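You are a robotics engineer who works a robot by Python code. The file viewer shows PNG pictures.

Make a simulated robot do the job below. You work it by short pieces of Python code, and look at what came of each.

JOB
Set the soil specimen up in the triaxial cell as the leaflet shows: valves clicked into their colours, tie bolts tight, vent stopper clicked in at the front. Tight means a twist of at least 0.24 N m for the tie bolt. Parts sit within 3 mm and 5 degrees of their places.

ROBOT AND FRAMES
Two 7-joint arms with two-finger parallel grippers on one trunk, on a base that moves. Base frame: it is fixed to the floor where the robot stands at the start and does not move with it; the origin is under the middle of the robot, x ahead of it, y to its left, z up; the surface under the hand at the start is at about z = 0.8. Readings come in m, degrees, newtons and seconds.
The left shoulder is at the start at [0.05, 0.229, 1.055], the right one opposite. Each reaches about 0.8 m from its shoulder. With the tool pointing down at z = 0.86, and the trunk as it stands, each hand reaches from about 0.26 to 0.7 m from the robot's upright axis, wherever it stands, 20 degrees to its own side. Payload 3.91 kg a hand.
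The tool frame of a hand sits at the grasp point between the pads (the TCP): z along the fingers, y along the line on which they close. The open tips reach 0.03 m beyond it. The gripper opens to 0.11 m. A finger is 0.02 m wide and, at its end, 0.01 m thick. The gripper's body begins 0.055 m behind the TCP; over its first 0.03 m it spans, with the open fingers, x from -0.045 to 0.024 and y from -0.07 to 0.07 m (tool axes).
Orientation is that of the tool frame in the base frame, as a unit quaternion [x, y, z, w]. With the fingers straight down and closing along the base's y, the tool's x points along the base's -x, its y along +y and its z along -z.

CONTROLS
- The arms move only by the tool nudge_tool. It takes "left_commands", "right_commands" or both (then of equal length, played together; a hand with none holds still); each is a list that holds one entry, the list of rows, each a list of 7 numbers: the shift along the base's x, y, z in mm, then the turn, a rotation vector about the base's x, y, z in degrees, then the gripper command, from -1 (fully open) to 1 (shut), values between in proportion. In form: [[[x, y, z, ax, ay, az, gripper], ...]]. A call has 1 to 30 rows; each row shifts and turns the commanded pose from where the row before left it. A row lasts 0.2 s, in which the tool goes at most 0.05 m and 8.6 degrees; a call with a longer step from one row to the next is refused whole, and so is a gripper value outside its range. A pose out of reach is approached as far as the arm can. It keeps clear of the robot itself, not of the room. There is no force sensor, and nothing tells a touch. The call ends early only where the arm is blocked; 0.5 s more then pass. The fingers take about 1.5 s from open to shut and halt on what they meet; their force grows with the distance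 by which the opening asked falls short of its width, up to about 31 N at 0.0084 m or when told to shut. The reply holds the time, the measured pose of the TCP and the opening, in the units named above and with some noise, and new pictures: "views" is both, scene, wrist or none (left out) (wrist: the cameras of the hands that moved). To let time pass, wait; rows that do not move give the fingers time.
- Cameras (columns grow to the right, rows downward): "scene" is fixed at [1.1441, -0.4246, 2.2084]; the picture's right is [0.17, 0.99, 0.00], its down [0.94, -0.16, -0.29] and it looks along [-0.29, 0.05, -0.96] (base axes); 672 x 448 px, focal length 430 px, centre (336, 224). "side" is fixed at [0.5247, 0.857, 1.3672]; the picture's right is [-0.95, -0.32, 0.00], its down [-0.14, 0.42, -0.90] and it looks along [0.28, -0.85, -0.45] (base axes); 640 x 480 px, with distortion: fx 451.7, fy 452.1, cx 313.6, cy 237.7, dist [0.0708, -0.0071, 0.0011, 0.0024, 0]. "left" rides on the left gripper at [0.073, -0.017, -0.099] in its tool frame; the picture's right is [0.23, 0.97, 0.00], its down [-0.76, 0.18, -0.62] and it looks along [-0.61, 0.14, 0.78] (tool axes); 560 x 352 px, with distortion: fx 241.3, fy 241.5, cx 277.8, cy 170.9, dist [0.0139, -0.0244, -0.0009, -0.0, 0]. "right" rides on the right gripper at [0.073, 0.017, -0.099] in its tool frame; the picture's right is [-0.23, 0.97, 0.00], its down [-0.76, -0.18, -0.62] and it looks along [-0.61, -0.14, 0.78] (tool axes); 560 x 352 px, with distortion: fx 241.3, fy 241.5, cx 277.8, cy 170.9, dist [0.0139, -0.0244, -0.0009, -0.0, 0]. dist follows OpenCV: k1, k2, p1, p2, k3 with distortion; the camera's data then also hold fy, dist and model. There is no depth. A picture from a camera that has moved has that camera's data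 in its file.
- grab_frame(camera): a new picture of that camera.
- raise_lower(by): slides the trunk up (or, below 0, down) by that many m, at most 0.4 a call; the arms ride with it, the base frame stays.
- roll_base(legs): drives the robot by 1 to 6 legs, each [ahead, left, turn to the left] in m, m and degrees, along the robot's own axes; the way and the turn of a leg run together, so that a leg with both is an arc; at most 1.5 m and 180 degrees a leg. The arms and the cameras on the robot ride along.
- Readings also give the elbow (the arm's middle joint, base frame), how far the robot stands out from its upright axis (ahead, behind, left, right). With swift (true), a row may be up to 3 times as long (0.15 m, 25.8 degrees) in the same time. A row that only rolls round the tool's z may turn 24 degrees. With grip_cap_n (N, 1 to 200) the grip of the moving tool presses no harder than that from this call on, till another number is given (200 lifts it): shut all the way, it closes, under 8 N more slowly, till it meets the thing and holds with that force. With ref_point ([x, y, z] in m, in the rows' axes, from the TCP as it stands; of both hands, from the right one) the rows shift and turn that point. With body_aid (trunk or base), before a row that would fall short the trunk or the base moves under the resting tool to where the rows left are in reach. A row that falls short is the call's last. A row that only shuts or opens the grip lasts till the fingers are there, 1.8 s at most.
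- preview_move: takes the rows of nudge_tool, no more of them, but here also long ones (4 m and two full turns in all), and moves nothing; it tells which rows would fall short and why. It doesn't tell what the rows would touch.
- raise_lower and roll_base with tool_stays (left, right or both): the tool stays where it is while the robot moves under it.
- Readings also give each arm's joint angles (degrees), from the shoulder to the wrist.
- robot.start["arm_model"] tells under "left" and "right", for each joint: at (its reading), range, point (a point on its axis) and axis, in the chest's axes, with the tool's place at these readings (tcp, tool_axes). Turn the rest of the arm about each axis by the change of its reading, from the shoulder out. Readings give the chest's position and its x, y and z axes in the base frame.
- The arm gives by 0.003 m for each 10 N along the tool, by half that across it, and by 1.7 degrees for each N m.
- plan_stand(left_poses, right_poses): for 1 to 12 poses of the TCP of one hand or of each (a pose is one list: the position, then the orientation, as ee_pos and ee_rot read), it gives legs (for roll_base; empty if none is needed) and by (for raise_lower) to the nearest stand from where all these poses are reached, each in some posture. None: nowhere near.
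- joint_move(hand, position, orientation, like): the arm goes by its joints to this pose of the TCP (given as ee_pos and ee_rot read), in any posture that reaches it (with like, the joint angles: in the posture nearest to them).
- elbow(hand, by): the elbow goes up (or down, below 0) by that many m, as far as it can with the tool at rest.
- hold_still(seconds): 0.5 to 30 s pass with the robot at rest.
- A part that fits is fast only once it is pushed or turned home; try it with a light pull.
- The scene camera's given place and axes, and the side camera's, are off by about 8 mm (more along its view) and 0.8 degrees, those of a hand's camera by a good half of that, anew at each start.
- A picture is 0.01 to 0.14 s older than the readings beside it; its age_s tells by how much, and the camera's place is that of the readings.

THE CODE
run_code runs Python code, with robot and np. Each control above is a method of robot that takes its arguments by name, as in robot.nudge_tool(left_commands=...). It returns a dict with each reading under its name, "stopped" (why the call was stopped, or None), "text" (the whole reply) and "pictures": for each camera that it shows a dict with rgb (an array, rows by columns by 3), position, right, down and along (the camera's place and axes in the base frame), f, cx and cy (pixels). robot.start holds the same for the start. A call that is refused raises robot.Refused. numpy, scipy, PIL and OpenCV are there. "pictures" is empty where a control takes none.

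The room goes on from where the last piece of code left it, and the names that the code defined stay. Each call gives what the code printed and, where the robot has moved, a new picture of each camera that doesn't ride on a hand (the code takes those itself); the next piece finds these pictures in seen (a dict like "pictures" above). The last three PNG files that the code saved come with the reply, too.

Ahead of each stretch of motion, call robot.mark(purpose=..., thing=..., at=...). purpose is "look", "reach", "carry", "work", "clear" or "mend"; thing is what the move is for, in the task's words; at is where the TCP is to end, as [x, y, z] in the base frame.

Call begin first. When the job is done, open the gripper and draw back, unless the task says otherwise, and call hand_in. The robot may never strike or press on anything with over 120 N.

Request:
begin()

```text
The code runs in /workdir/runs/start0.
time_s: 0.0
left_ee_pos: [0.4112, -0.0601, 1.1472]
left_ee_rot: [-0.001, 1.0, 0.0, 0.0]
left_gripper_width: 0.1098
left_joint angles: [117.7, -3.0, -72.9, 62.4, -70.5, 115.2, -105.8]
left_elbow: [0.3214, 0.191, 1.2053]
right_ee_pos: [0.3128, -0.4441, 1.2279]
right_ee_rot: [0.0, 1.0, 0.0, 0.0]
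right_gripper_width: 0.1101
right_joint angles: [135.8, -12.3, 77.8, 78.9, 45.8, 115.2, 97.9]
right_elbow: [0.2627, -0.1802, 1.2768]
trunk travel left (down, up): [-0.275, 0.228]
robot x, y, heading: [0.0004, -0.0036, 0.1]
stands out: [0.458, 0.295, 0.295, 0.513]
chest position: [0.0003, -0.0003, 1.0553]
chest axes: [[1.0, 0.0, 0.0], [0.0, 1.0, 0.0], [0.0, 0.0, 1.0]]
at 0 s; pictures: scene, side
```

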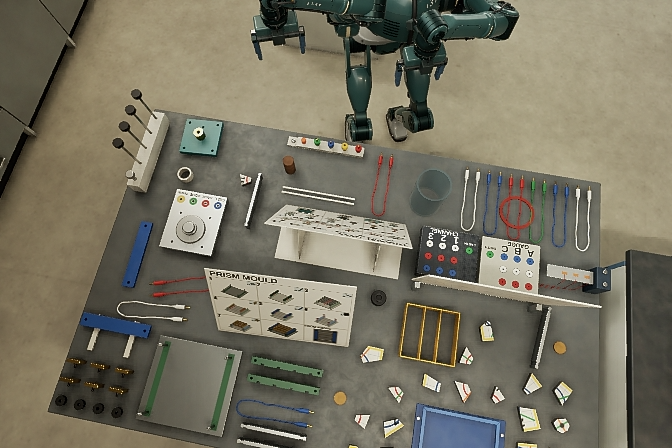

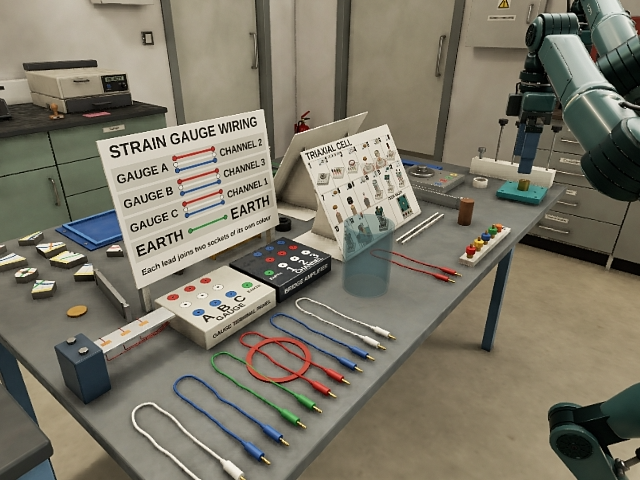

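```python
from PIL import Image
import cv2, json
print(robot.start.keys())
P={}
for c in ['scene','side','left','right']:
    r=robot.grab_frame(camera=c)
    p=r['pictures'][c]; P[c]=p
    print(c,{k:v for k,v in p.items() if k!='rgb'})
def save(a,name,s=1,box=None):
    if box: a=a[box[1]:box[3],box[0]:box[2]]
    im=Image.fromarray(np.ascontiguousarray(a))
    if s!=1: im=im.resize((int(im.width*s),int(im.height*s)),Image.LANCZOS)
    im.save(name)
save(P['left']['rgb'],'l.png',2);save(P['right']['rgb'],'r.png',2);save(P['scene']['rgb'],'s.png',4,(110,80,470,290))
print(robot.start['arm_model'])
```

```text
dict_keys(['stopped', 'text', 'time_s', 'left_ee_pos', 'left_ee_rot', 'left_gripper_width', 'left_joint angles', 'left_elbow', 'right_ee_pos', 'right_ee_rot', 'right_gripper_width', 'right_joint angles', 'right_elbow', 'trunk travel left (down, up)', 'robot x, y, heading', 'stands out', 'chest position', 'chest axes', 'pictures', 'arm_model'])
scene {'position': array([ 1.1441, -0.4246,  2.2084]), 'right': array([0.1678, 0.9858, 0.    ]), 'down': array([ 0.9427, -0.1604, -0.2924]), 'along': array([-0.2883,  0.0491, -0.9563]), 'f': 429.5, 'cx': 336.0, 'cy': 224.0, 'age_s': 0.095}
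side {'position': array([0.5247, 0.857 , 1.3672]), 'right': array([-0.9483, -0.3173,  0.    ]), 'down': array([-0.1414,  0.4225, -0.8953]), 'along': array([ 0.2841, -0.849 , -0.4455]), 'f': 451.7, 'cx': 313.6, 'cy': 237.7, 'fy': 452.1, 'dist': array([ 0.0708, -0.0071,  0.0011,  0.0024,  0.    ]), 'model': 'radial', 'age_s': 0.097}
left {'position': array([ 0.3412, -0.0772,  1.2469]), 'right': array([-2.294e-01,  9.734e-01,  3.000e-04]), 'down': array([0.7609, 0.1791, 0.6235]), 'along': array([ 0.6069,  0.1432, -0.7817]), 'f': 241.3, 'cx': 277.8, 'cy': 170.9, 'fy': 241.5, 'dist': array([ 0.0139, -0.0244, -0.0009, -0.    ,  0.    ]), 'model': 'radial', 'age_s': 0.044}
right {'position': array([ 0.2379, -0.4267,  1.3276]), 'right': array([ 2.271e-01,  9.738e-01, -6.000e-04]), 'down': array([ 0.762 , -0.1774,  0.6228]), 'along': array([ 0.6065, -0.142 , -0.7824]), 'f': 241.3, 'cx': 277.8, 'cy': 170.9, 'fy': 241.5, 'dist': array([ 0.0139, -0.0244, -0.0009, -0.    ,  0.    ]), 'model': 'radial', 'age_s': 0.035}
{'left': {'at': [117.71, -2.97, -72.87, 62.44, -70.53, 115.16, -105.85], 'range': [[-66.0, 170.0], [-23.0, 147.0], [-147.0, 147.0], [2.0, 144.0], [-164.0, 164.0], [-115.0, 115.0], [-172.0, 172.0]], 'point': [[0.05, 0.1646, 0.0], [0.05, 0.229, 0.0], [0.1322, 0.2242, 0.0432], [0.3205, 0.1939, 0.1487], [0.3617, 0.1183, 0.1956], [0.4125, -0.0592, 0.2824], [0.4125, -0.0592, 0.2274]], 'axis': [[0.0, -1.0, 0.0], [-0.4649, 0.0, 0.8853], [-0.8842, 0.0518, -0.4643], [0.4308, -0.2942, -0.8532], [-0.2489, 0.87, -0.4257], [0.9614, 0.2751, 0.0], [-0.0002, 0.0005, 1.0]], 'slides': [False, False, False, False, False, False, False], 'tcp': [0.4125, -0.0593, 0.0924], 'tool_axes': [[-1.0, -0.0021, -0.0002], [-0.0021, 1.0, -0.0005], [0.0002, -0.0005, -1.0]]}, 'right': {'at': [135.79, -12.28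, 77.82, 78.91, 45.85, 115.16, 97.91], 'range': [[-66.0, 170.0], [-23.0, 147.0], [-147.0, 147.0], [2.0, 144.0], [-164.0, 164.0], [-115.0, 115.0], [-172.0, 172.0]], 'point': [[0.05, -0.1646, 0.0], [0.05, -0.229, 0.0], [0.1134, -0.2092, 0.0651], [0.2611, -0.1821, 0.223], [0.2865, -0.2603, 0.2765], [0.312, -0.4432, 0.3633], [0.312, -0.4432, 0.3083]], 'axis': [[0.0, -1.0, 0.0], [0.7168, 0.0, -0.6973], [0.6813, 0.2128, 0.7004], [0.732, -0.2062, -0.6494], [0.125, -0.8963, 0.4254], [0.9904, 0.138, -0.0001], [-0.0001, -0.0003, -1.0]], 'slides': [False, False, False, False, False, False, False], 'tcp': [0.312, -0.4432, 0.1733], 'tool_axes': [[-1.0, -0.0004, 0.0001], [-0.0004, 1.0, -0.0003], [-0.0001, -0.0003, -1.0]]}}
at 0 s; pictures: l.png, r.png, s.png
```

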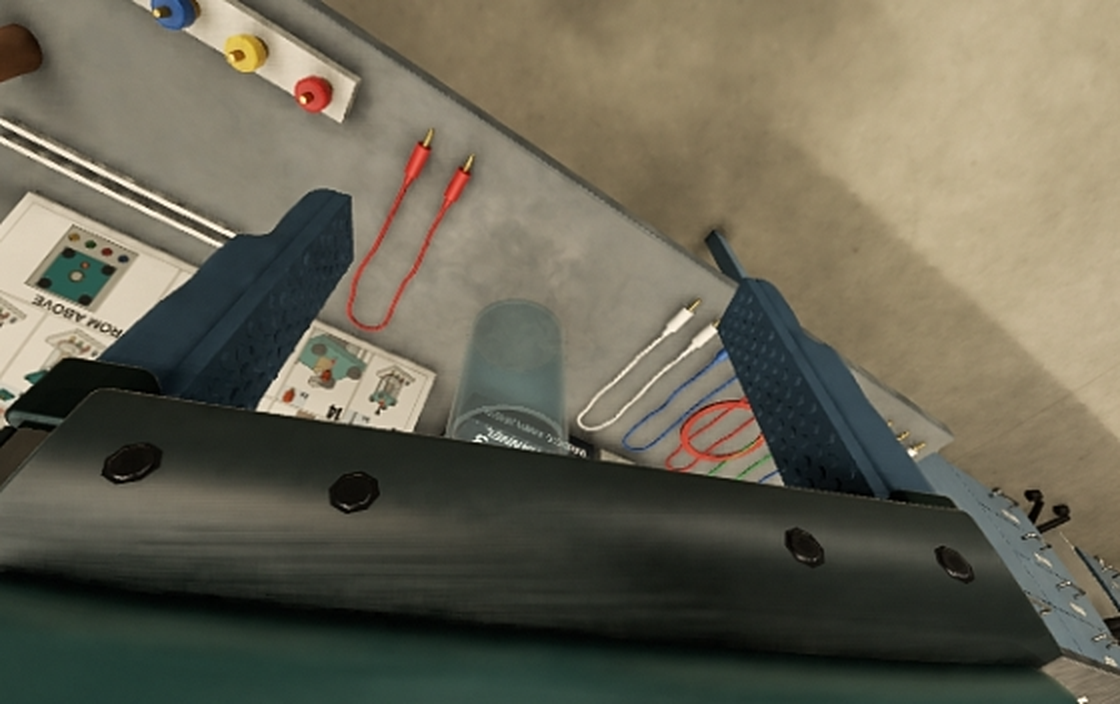

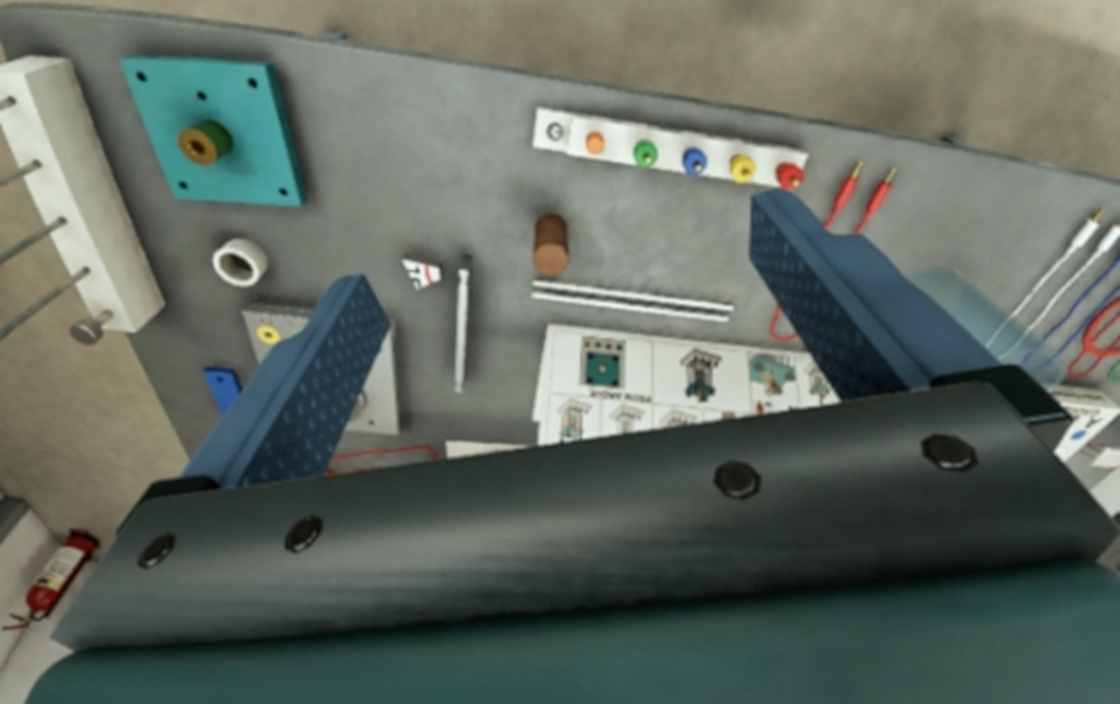

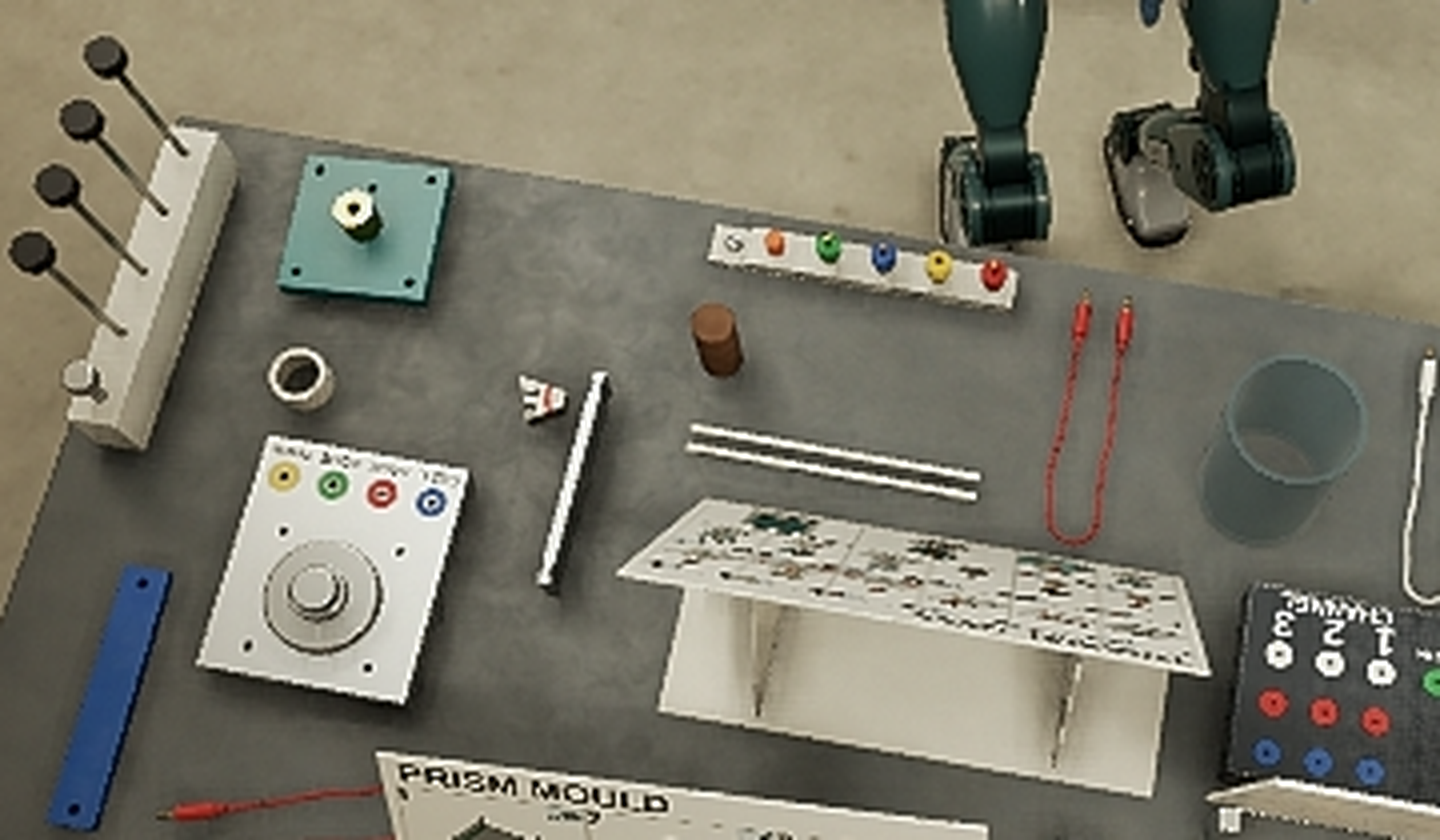

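```python
from scipy.spatial.transform import Rotation as Rot
def ray(p,u,v):
    fx=p['f'];fy=p.get('fy',fx)
    K=np.array([[fx,0,p['cx']],[0,fy,p['cy']],[0,0,1.]])
    d=p.get('dist',np.zeros(5))
    x,y=cv2.undistortPoints(np.array([[[u,v]]],float),K,np.array(d,float))[0,0]
    r=np.array(p['right'])*x+np.array(p['down'])*y+np.array(p['along'])
    return np.array(p['position']),r/np.linalg.norm(r)
def atz(p,u,v,z):
    o,r=ray(p,u,v); return o+r*(z-o[2])/r[2]
def proj(p,X):
    X=np.atleast_2d(np.array(X,float))
    fx=p['f'];fy=p.get('fy',fx)
    K=np.array([[fx,0,p['cx']],[0,fy,p['cy']],[0,0,1.]])
    R=np.array([p['right'],p['down'],p['along']])
    c=(X-np.array(p['position']))@R.T
    uv,_=cv2.projectPoints(c,np.zeros(3),np.zeros(3),K,np.array(p.get('dist',np.zeros(5)),float))
    return uv[:,0,:]
def tri(obs):
    A=np.zeros((3,3));b=np.zeros(3);rs=[]
    for p,u,v in obs:
        o,r=ray(p,u,v);M=np.eye(3)-np.outer(r,r);A+=M;b+=M@o;rs.append((o,M))
    X=np.linalg.solve(A,b)
    return X,[round(float(np.linalg.norm(M@(X-o))),4) for o,M in rs]
np.set_printoptions(precision=4,suppress=True,linewidth=160)
def avg(cam,n=8):
    L=[robot.grab_frame(camera=cam)['pictures'][cam] for i in range(n)]
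    p=dict(L[0]); p['rgb']=np.mean([q['rgb'].astype(float) for q in L],0).round().astype(np.uint8)
    for k in ['position','right','down','along']: p[k]=np.mean([q[k] for q in L],0)
    return p
S0=avg('scene');D0=avg('side');L0=avg('left');R0=avg('right')
save(D0['rgb'],'d.png',7,(290,115,430,265))
save(D0['rgb'],'d2.png',7,(385,130,570,280))
save(S0['rgb'],'s.png',8,(110,80,270,265))
sc=lambda x,y:(110+x/4-0.5+0.125,80+y/4-0.5+0.125)
for n,(x,y,z) in dict(base_ped=(315,590,.83),v_yel=(283,476,.82),v_blue=(431,501,.82),top=(354,208,.85),spec=(718,360,.8),ring=(300,380,.82),cyl=(1262,490,.8),rack0=(735,243,.82),rack5=(993,275,.83),bolt0=(184,152,.85),bolt3=(124,332,.85),leafBL=(705,500,.8),leafBR=(1182,578,.8),leafTL=(618,574,1.0),leafTR=(1208,675,1.0)).items():
    print(n,atz(S0,*sc(x,y),z))
```

```text
base_ped [ 0.6564 -0.843   0.83  ]
v_yel [ 0.5456 -0.8661  0.82  ]
v_blue [ 0.5898 -0.7426  0.82  ]
top [ 0.3156 -0.7786  0.85  ]
spec [ 0.4915 -0.4831  0.8   ]
ring [ 0.4582 -0.8458  0.82  ]
cyl [ 0.693  -0.0329  0.8   ]
rack0 [ 0.39   -0.4516  0.82  ]
rack5 [ 0.4651 -0.2303  0.83  ]
bolt0 [ 0.2339 -0.9243  0.85  ]
bolt3 [ 0.4024 -0.9837  0.85  ]
leafBL [ 0.6208 -0.5123  0.8   ]
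leafBR [ 0.7597 -0.1187  0.8   ]
leafTL [ 0.7416 -0.5707  1.    ]
leafTR [ 0.8892 -0.1593  1.    ]
at 0 s; pictures: d.png, d2.png, s.png
```

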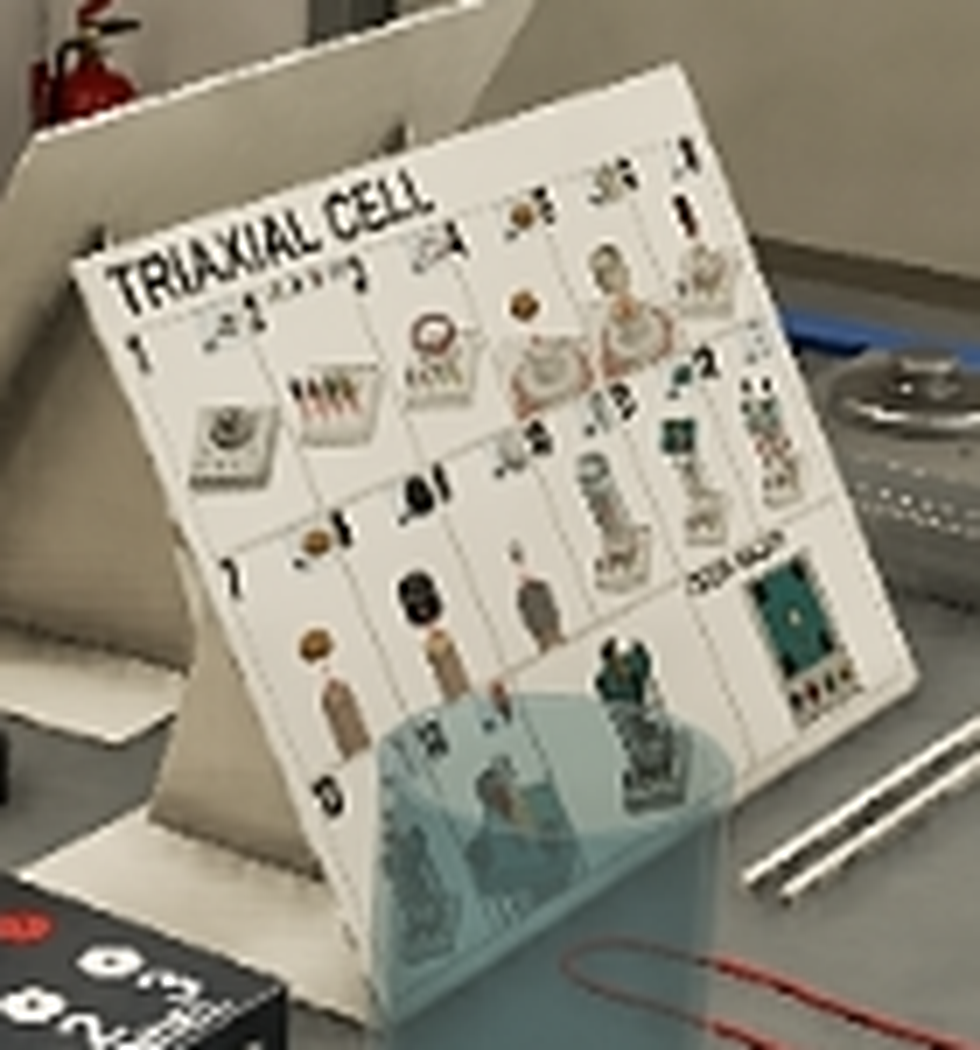

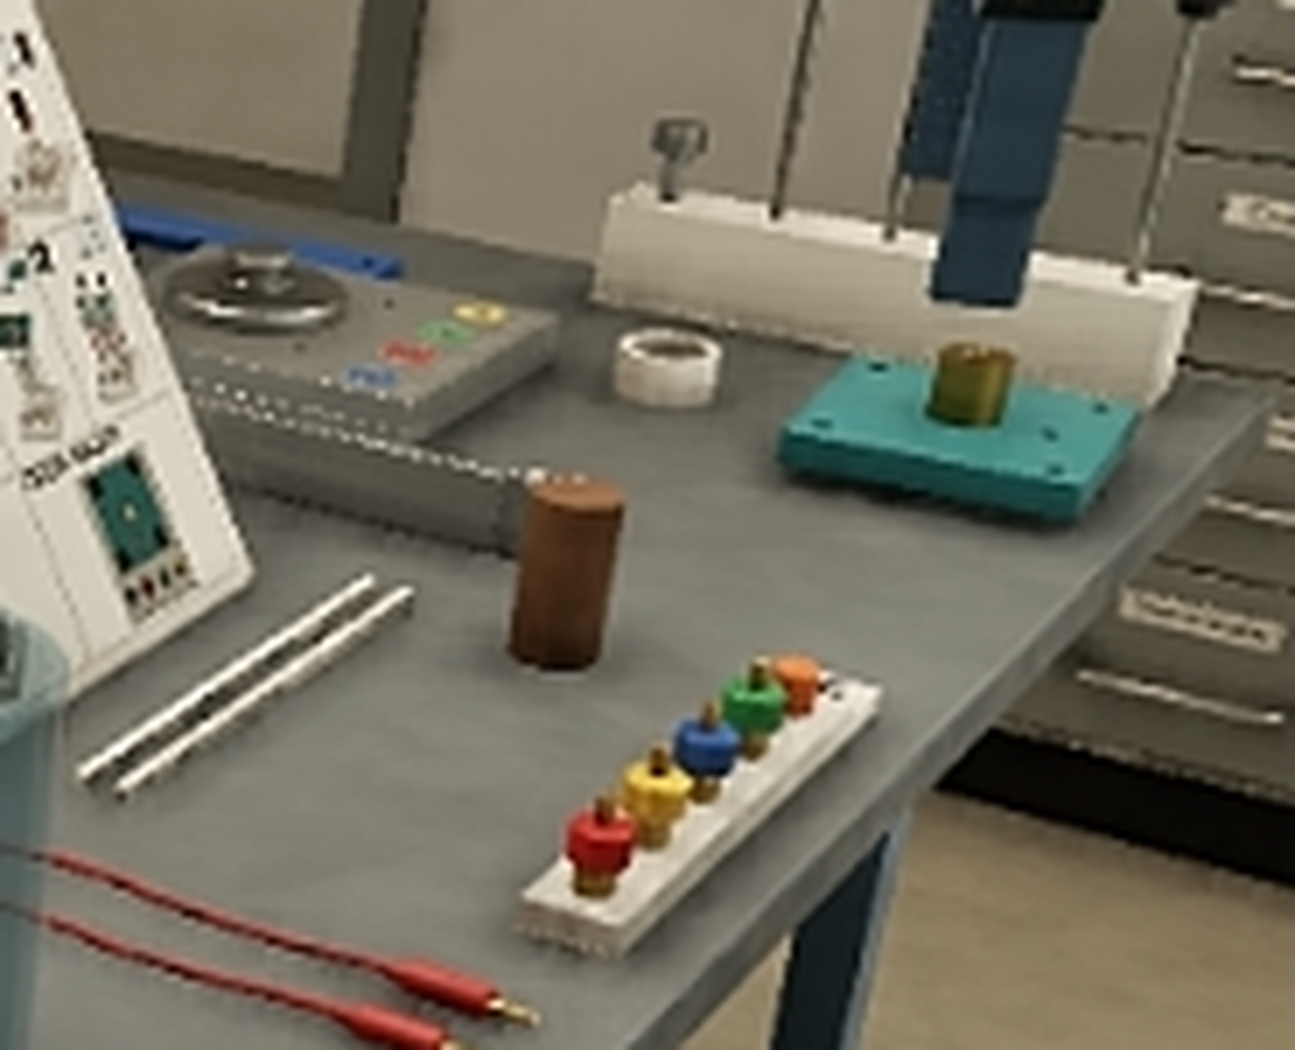

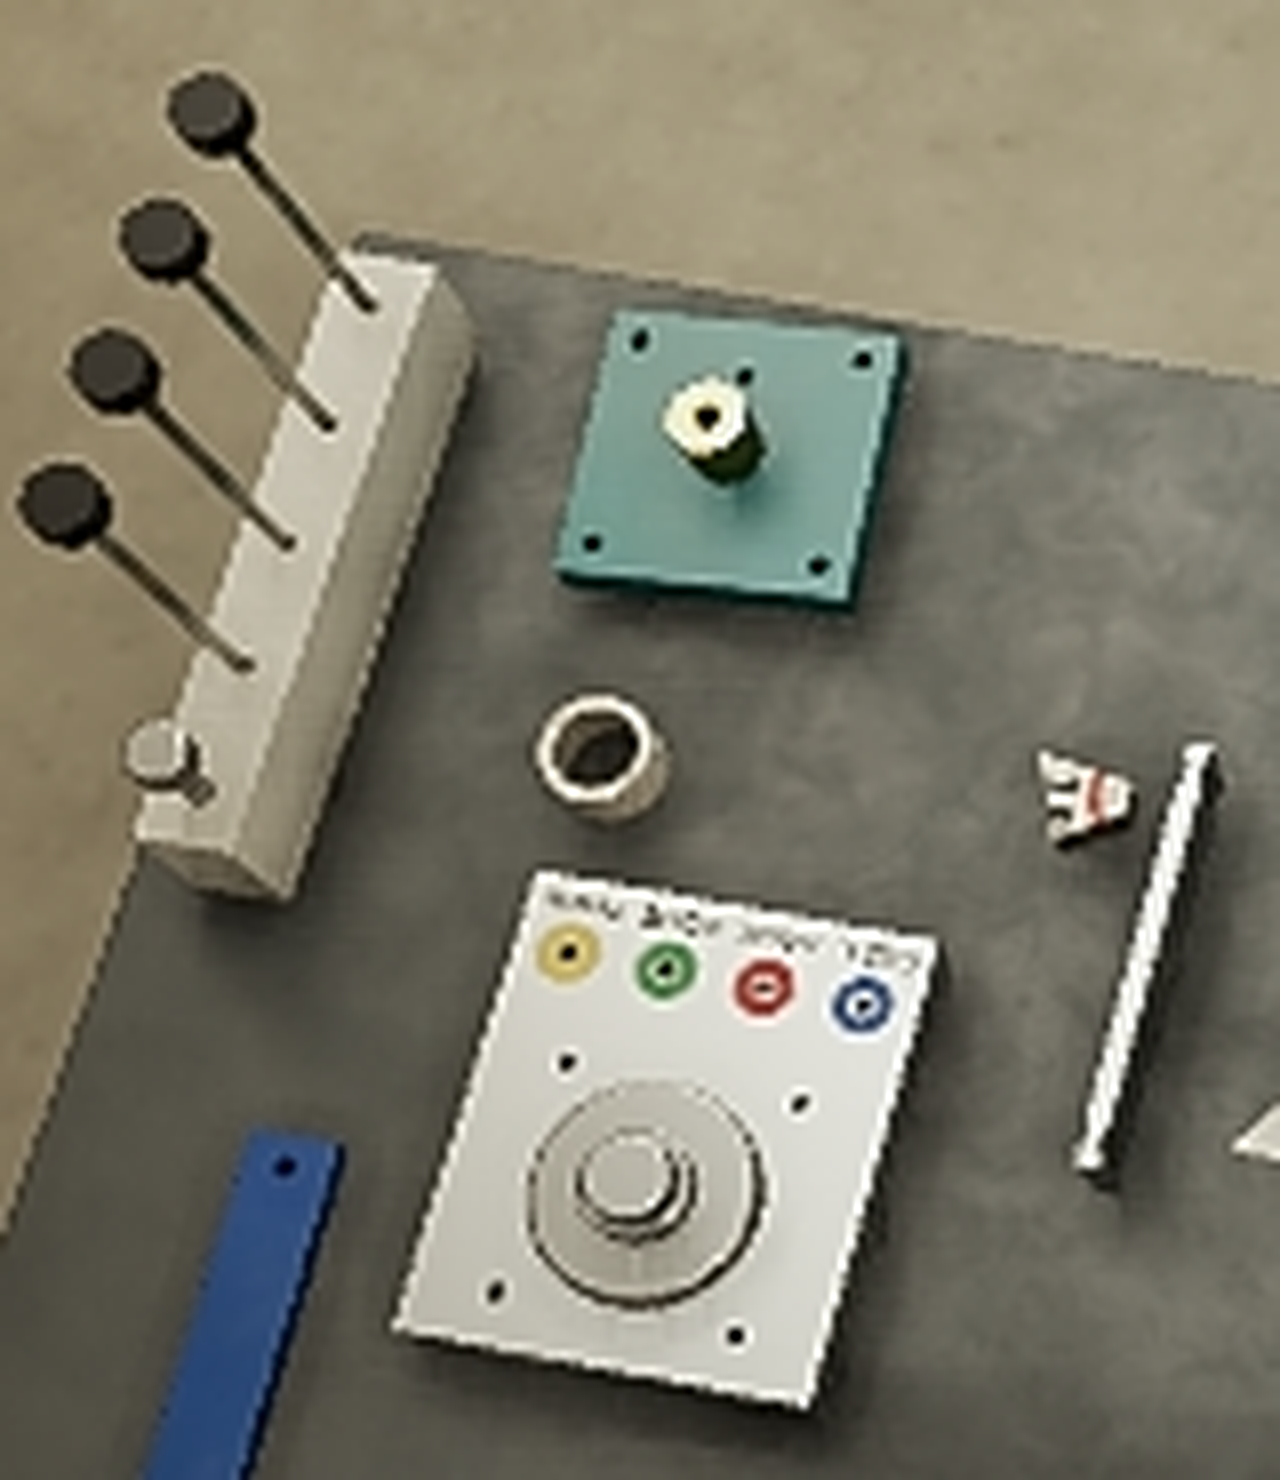

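```python
save(S0['rgb'],'s1.png',4,(330,150,672,448))
save(S0['rgb'],'s2.png',4,(30,220,380,448))
save(D0['rgb'],'d.png',3,(0,150,440,480))
for n,(x,y,z) in dict(cap=(378.5,297.5,.82),disc1=(340,398,.805),disc2=(560,347,.805),oring=(517,214,.805),tblFR=(154,109,.8),tblFL=(601,183,.8),tblBR=(48,411,.8),tblL=(600,440,.8),cab=(626,250,.85)).items():
    print(n,atz(S0,x,y,z))
```

```text
cap [ 0.9918 -0.2601  0.82  ]
disc1 [ 1.2684 -0.4333  0.805 ]
disc2 [1.2375 0.2734 0.805 ]
oring [0.7901 0.2675 0.805 ]
tblFR [ 0.1627 -0.947   0.8   ]
tblFL [0.7273 0.5958 0.8   ]
tblBR [ 1.1566 -1.3107  0.8   ]
tblL [1.5129 0.3086 0.8   ]
cab [0.9796 0.5586 0.85  ]
at 0 s; pictures: s1.png, s2.png, d.png
```

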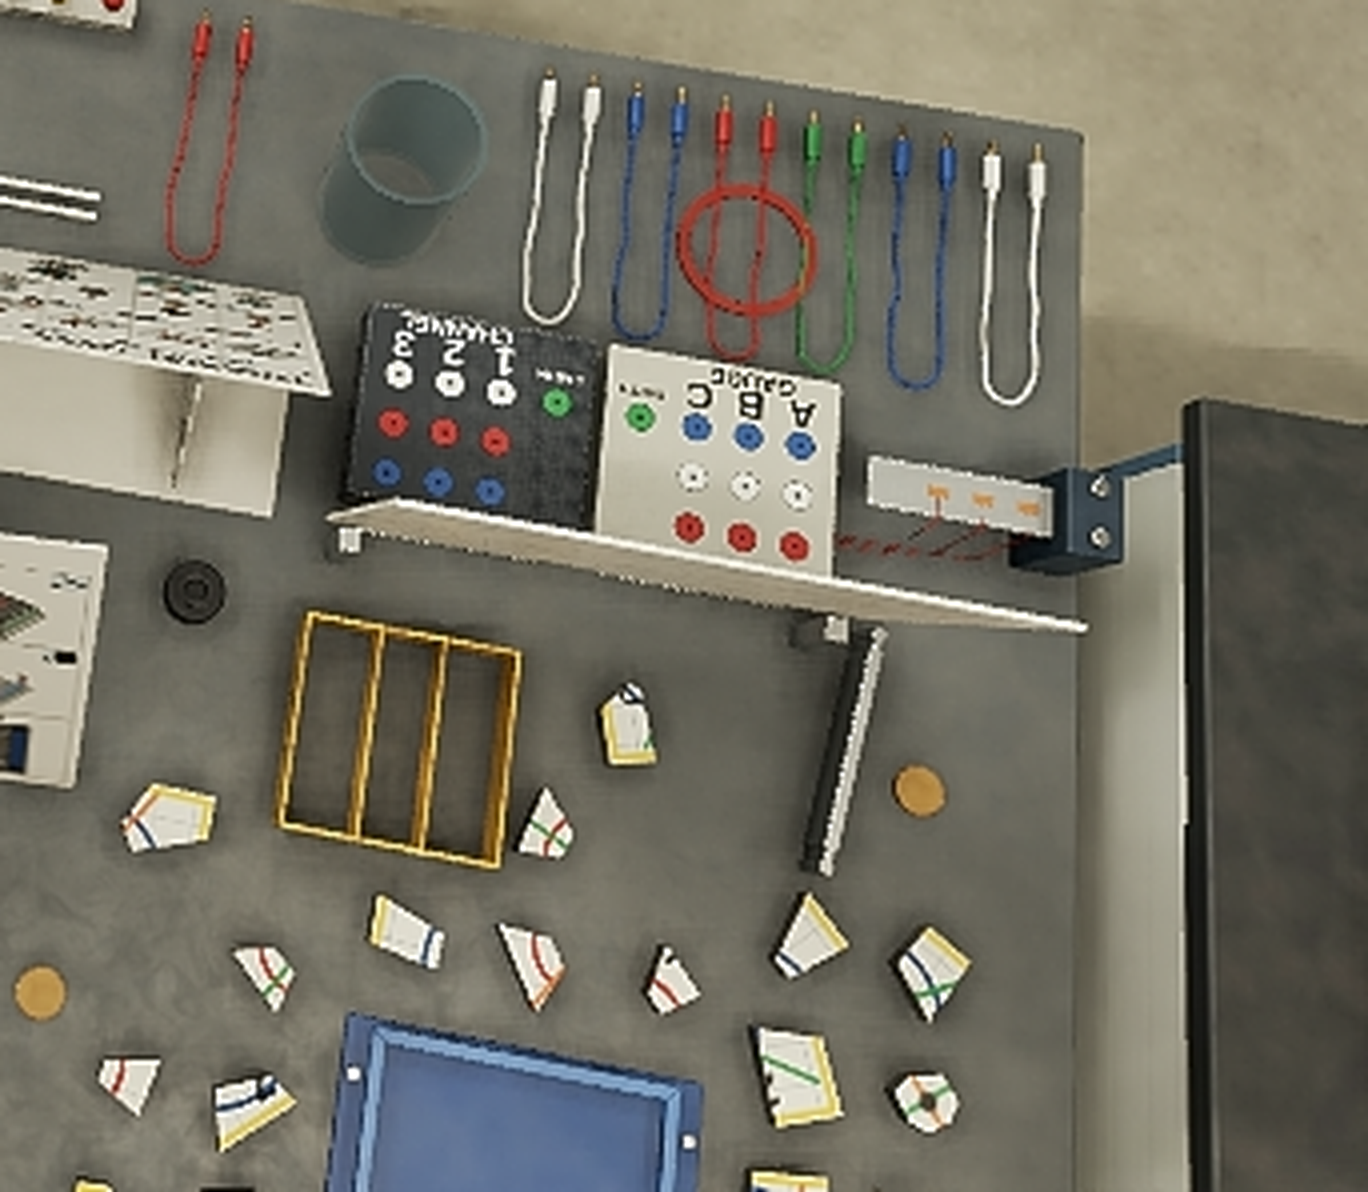

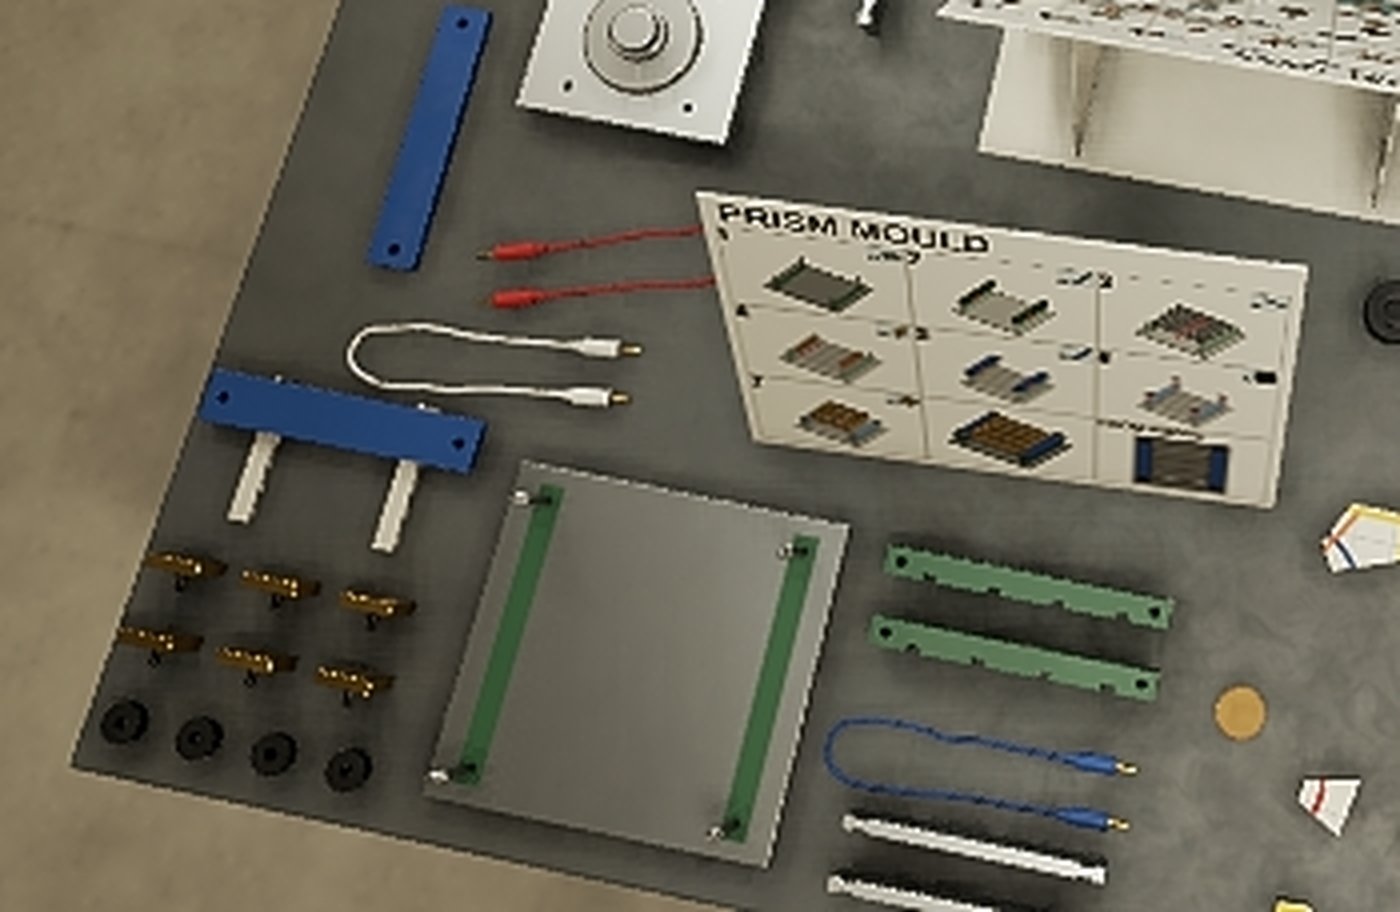

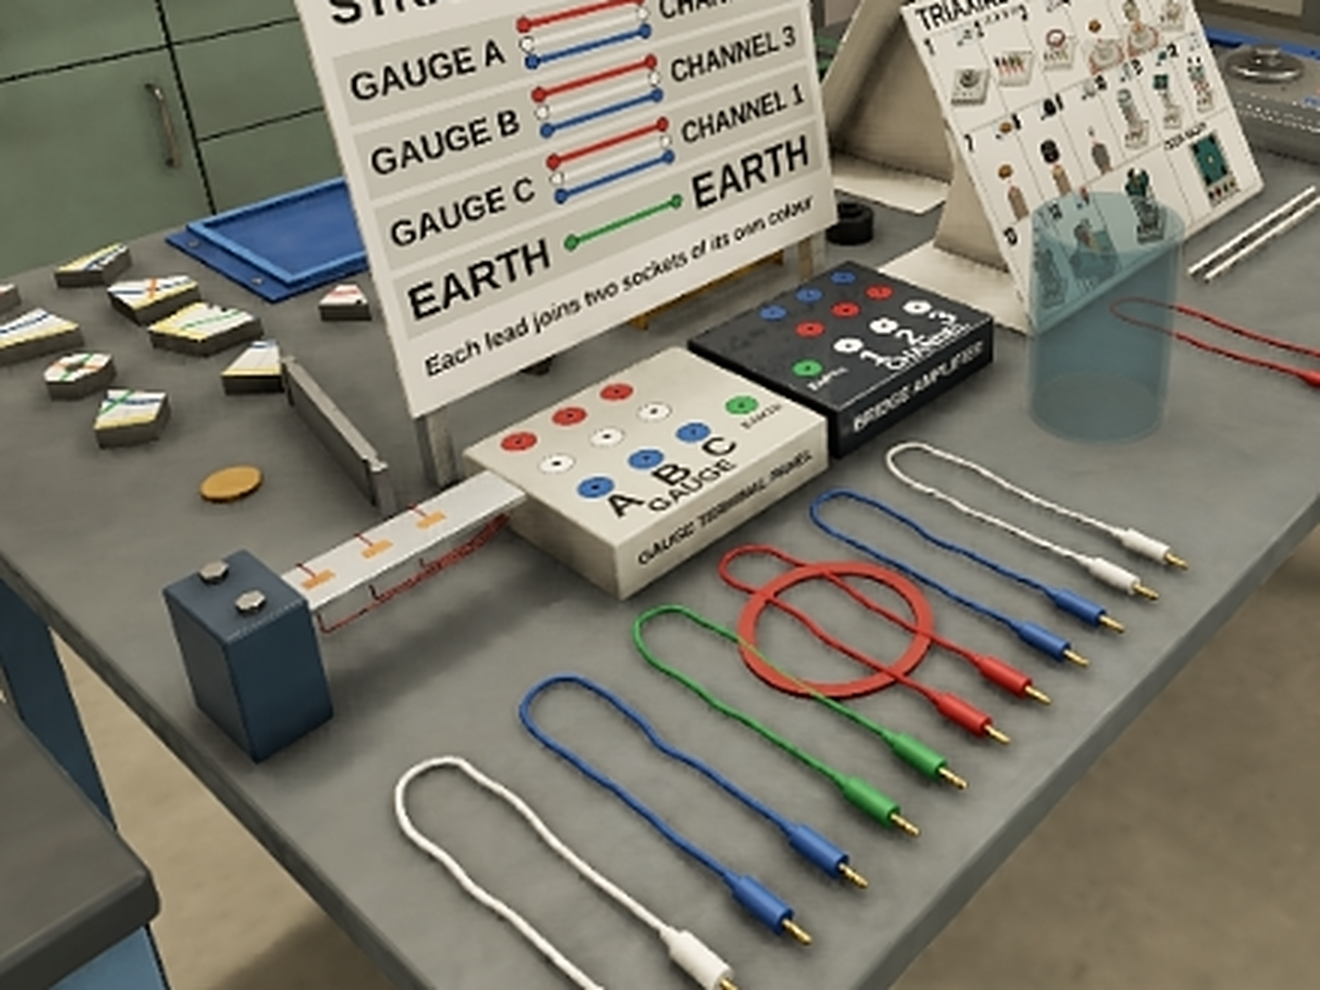

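```python
save(S0['rgb'],'s1.png',5,(240,0,530,170))
print(proj(S0,[[0,0,0],[0,0,0.8],[0.05,0.229,1.055]]))
def crop2(box,s): return lambda x,y:(box[0]+(x+.5)/s-.5,box[1]+(y+.5)/s-.5)
cs=crop2((110,80),8); cs4=crop2((110,80),4); cd=crop2((385,130),7); cd1=crop2((290,115),7); cr=crop2((0,0),2)
print('leafTL',tri([(S0,*cs4(1208,675)),(D0,*cd1(75,262))]))
print('leafTR',tri([(S0,*cs4(618,574)),(D0,*cd1(678,65))]))
print('leafBR',tri([(S0,*cs4(705,500)),(D0,*cd1(915,680)),(R0,*cr(548,324))]))
print('plate holes')
for s,d,r in [((640,340),(1101,408),(141,77)),((863,360),(1055,470),(252,83)),((592,543),(880,367),(183,185)),((819,566),(822,425),(284,191)),((745,376),(1050,433),(202,96)),((708,416),(975,352),(197,147))]:
    print(tri([(S0,*cs(*s)),(D0,*cd(*d)),(R0,*cr(*r))]))
print('yel',tri([(S0,*cs(568,952)),(D0,*cd(480,313)),(R0,*cr(267,335))]))
print('blue',tri([(S0,*cs(863,1005)),(D0,*cd(372,377))]))
print('ped',tri([(S0,*cs(626,1175)),(D0,*cd(258,255))]))
print('spec',tri([(S0,*cs4(713,322)),(D0,*cd(577,492)),(R0,*cr(551,260))]))
print('ring',tri([(S0,*cs(594,749)),(D0,*cd(668,348)),(R0,*cr(238,264))]))
print('red',tri([(S0,*cs4(994,268)),(D0,*cd(606,800)),(R0,*cr(795,180)),(L0,*cr(305,99))]))
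print('ram',tri([(S0,*cs(158,750)),(D0,*cd(680,125)),(R0,*cr(86,332))]))
TH=np.radians(-20.1); U=np.array([np.cos(TH),np.sin(TH),0]); W=np.array([-np.sin(TH),np.cos(TH),0]); Z=np.array([0,0,1.])
def T(u,w,z): return u*U+w*W+z*Z
def iT(p): return np.array([np.dot(p,U),np.dot(p,W),p[2]])
Rdown=Rot.from_quat([0,1,0,0])
def Q(yaw,tilt=0,roll=0):
    # yaw (deg) of the hand's 'ahead'; tilt: fingers swing toward ahead
    return Rot.from_euler('z',yaw,degrees=True)*Rot.from_euler('y',-tilt,degrees=True)*Rot.from_euler('x',roll,degrees=True)*Rdown
for n,p in dict(cap=[.992,-.26,.83],disc1=[1.268,-.433,.83],disc2=[1.2375,.273,.83],ped=[.656,-.843,.9],gasket=[.79,.2675,.83]).items():
    for h in ['left','right']:
        try:
            r=robot.plan_stand(**{h+'_poses':[list(p)+list(Q(-20).as_quat())]})
            print(n,h,iT(p),r['text'])
        except Exception as e: print(n,h,e)
```

```text
[[375.5197 136.6357]
 [393.3303  38.0782]
 [472.4224 -12.5824]]
leafTL (array([ 0.9026, -0.1718,  1.0586]), [0.0011, 0.0011])
leafTR (array([ 0.7608, -0.5638,  1.0547]), [0.001, 0.001])
leafBR (array([ 0.6208, -0.5198,  0.7943]), [0.0074, 0.0048, 0.0079])
plate holes
(array([ 0.2432, -0.8248,  0.8114]), [0.0081, 0.0099, 0.0141])
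(array([ 0.2728, -0.7243,  0.8116]), [0.0075, 0.0091, 0.012])
(array([ 0.3431, -0.8543,  0.8119]), [0.0092, 0.0084, 0.0137])
(array([ 0.3736, -0.7535,  0.8117]), [0.008, 0.0081, 0.0116])
(array([ 0.271 , -0.7784,  0.8114]), [0.0076, 0.0085, 0.0122])
(array([ 0.3087, -0.7887,  0.8449]), [0.0084, 0.0095, 0.0135])
yel (array([ 0.5409, -0.8787,  0.8147]), [0.011, 0.0077, 0.0147])
blue (array([ 0.5921, -0.7424,  0.8185]), [0.0017, 0.0017])
ped (array([ 0.6623, -0.8386,  0.8474]), [0.0023, 0.0023])
spec (array([ 0.4885, -0.4851,  0.8645]), [0.006, 0.0053, 0.0061])
ring (array([ 0.4436, -0.8608,  0.8082]), [0.0087, 0.009, 0.0129])
red (array([ 0.4675, -0.2347,  0.8459]), [0.0043, 0.0063, 0.0045, 0.0076])
ram (array([ 0.4508, -1.0175,  0.8874]), [0.01, 0.0097, 0.0157])
cap left [1.0209 0.0967 0.83  ] legs: [[0.225, -0.15, 0.0], [0.0, 0.0, -90.0]]
by: 0.0
cap right [1.0209 0.0967 0.83  ] legs: [[0.3, 0.075, 0.0], [0.0, 0.0, 30.0]]
by: 0.0
disc1 left [1.3396 0.0291 0.83  ] legs: None
by: None
disc1 right [1.3396 0.0291 0.83  ] legs: None
by: None
disc2 left [1.0683 0.6817 0.83  ] legs: [[0.45, 0.45, 0.0], [0.0, 0.0, -90.0]]
by: 0.0
disc2 right [1.0683 0.6817 0.83  ] legs: [[0.525, 0.6, 0.0], [0.0, 0.0, 60.0]]
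by: 0.0
ped left [ 0.9058 -0.5662  0.9   ] legs: [[0.075, -0.45, 0.0], [0.0, 0.0, -90.0]]
by: 0.0
ped right [ 0.9058 -0.5662  0.9   ] legs: [[0.15, -0.45, 0.0]]
by: 0.0
gasket left [0.65   0.5227 0.83  ] legs: [[0.3, 0.0, 0.0]]
by: 0.0
gasket right [0.65   0.5227 0.83  ] legs: [[0.3, 0.3, 0.0]]
by: 0.0
at 0 s; pictures: scene, side, s1.png
```

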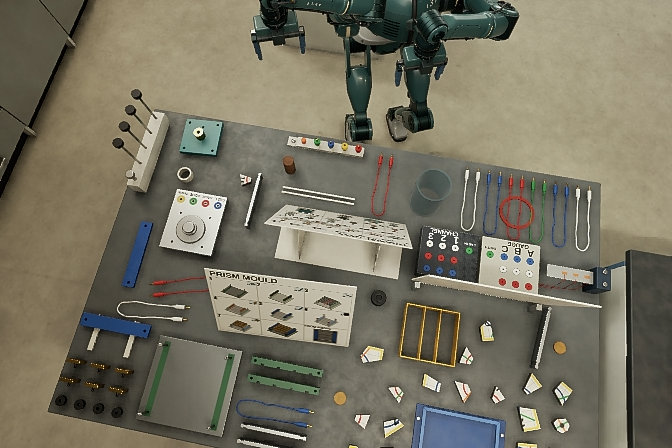

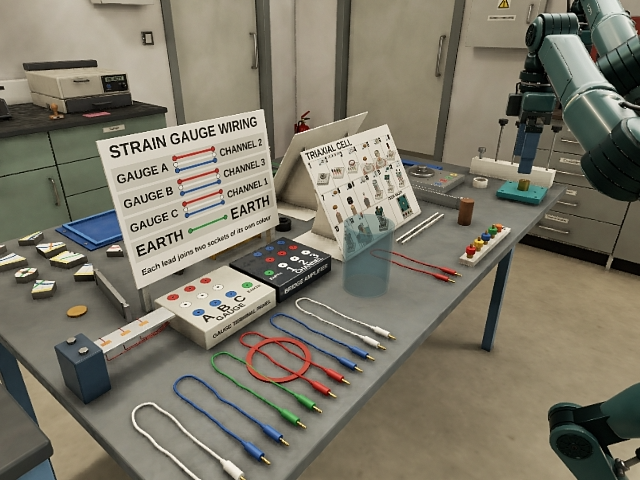

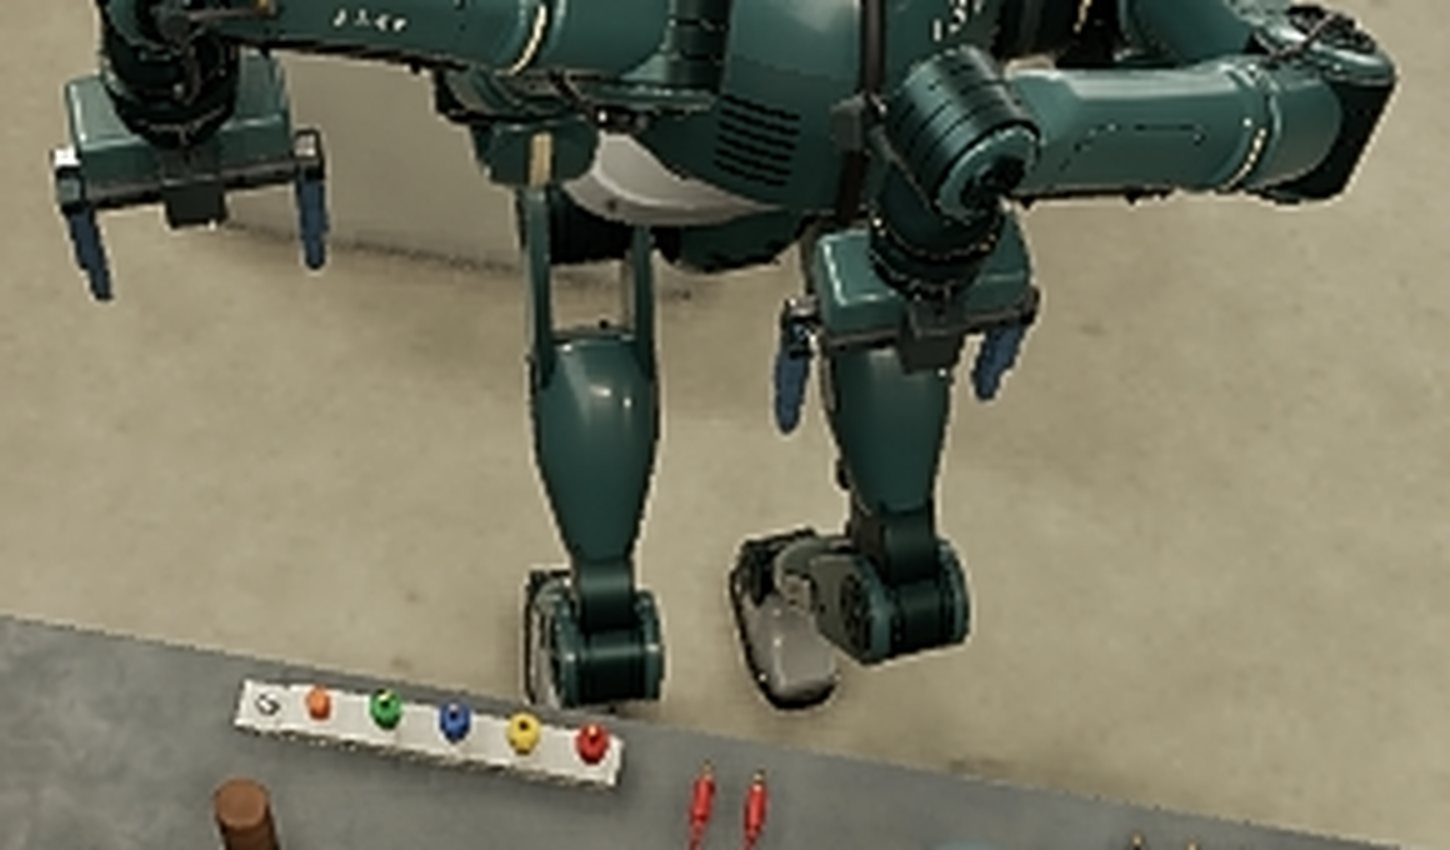

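```python
for i in range(4):
    r=robot.grab_frame(camera='left'); p=r['pictures']['left']
    print({k:v for k,v in r.items() if k not in('pictures','text')} if i==0 else '', p['position'],p['along'],p['rgb'][100,100])
print(r['text'])
for n,(u,v,z) in dict(counterFR=(167,108,.9),counterF0=(0,126,.9),floor_r=(540,248,0),floor_r2=(638,274,0),leg=(487,351,0),door=(330,215,0)).items(): print(n,iT(atz(D0,u,v,z)))
for n,(u,v,z) in dict(cab1=(72,45,0),cab2=(0,183,0),tblBR=(48,411,.8),tblB2=(200,446,.8),cabL=(626,250,.9),cabL2=(634,446,.9),pm_TL=(204.5,267.5,1.05),pm_TR=(357,287,1.05),pm_BL=(219,330,.8),pm_BR=(349,347,.8),gb_R=(412,279,1.15),gb_L=(602,307,1.15)).items(): print(n,iT(atz(S0,u,v,z)))
print('gb',iT(tri([(S0,602,307),(D0,96,142)])[0]),tri([(S0,602,307),(D0,96,142)])[1],iT(tri([(S0,429,275),(D0,270,108)])[0]))
save(D0['rgb'],'d.png',2)
save(L0['rgb'][::-1,::-1],'l.png',2.5)
```

```text
{'stopped': None, 'taken': ''} [ 0.3412 -0.0772  1.2469] [ 0.6069  0.1432 -0.7817] [141 135 117]
 [ 0.3412 -0.0772  1.2469] [ 0.6069  0.1432 -0.7817] [139 134 116]
 [ 0.3412 -0.0772  1.2469] [ 0.6069  0.1432 -0.7817] [134 129 113]
 [ 0.3412 -0.0772  1.2469] [ 0.6069  0.1432 -0.7817] [141 135 117]
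taken
counterFR [ 2.3704 -0.4762  0.9   ]
counterF0 [2.5357 0.2504 0.9   ]
floor_r [ 0.6934 -1.9487  0.    ]
floor_r2 [ 0.1886 -1.9506  0.    ]
leg [ 0.5991 -0.7581  0.    ]
door [ 2.0556 -1.5399  0.    ]
cab1 [-0.2834 -1.9367  0.    ]
cab2 [ 0.6598 -2.001   0.    ]
tblBR [ 1.5366 -0.8334  0.8   ]
tblB2 [ 1.5457 -0.355   0.8   ]
cabL [0.7461 0.8294 0.9   ]
cabL2 [1.3063 0.8439 0.9   ]
pm_TL [ 1.0595 -0.4009  1.05  ]
pm_TR [1.0365 0.0183 1.05  ]
pm_BL [ 1.2119 -0.3864  0.8   ]
pm_BR [1.1881 0.0302 0.8   ]
gb_R [1.0081 0.147  1.15  ]
gb_L [0.9924 0.6106 1.15  ]
gb [0.9938 0.6033 1.1596] [0.0016, 0.0016] [0.9865 0.18   1.1586]
at 0 s; pictures: d.png, l.png
```

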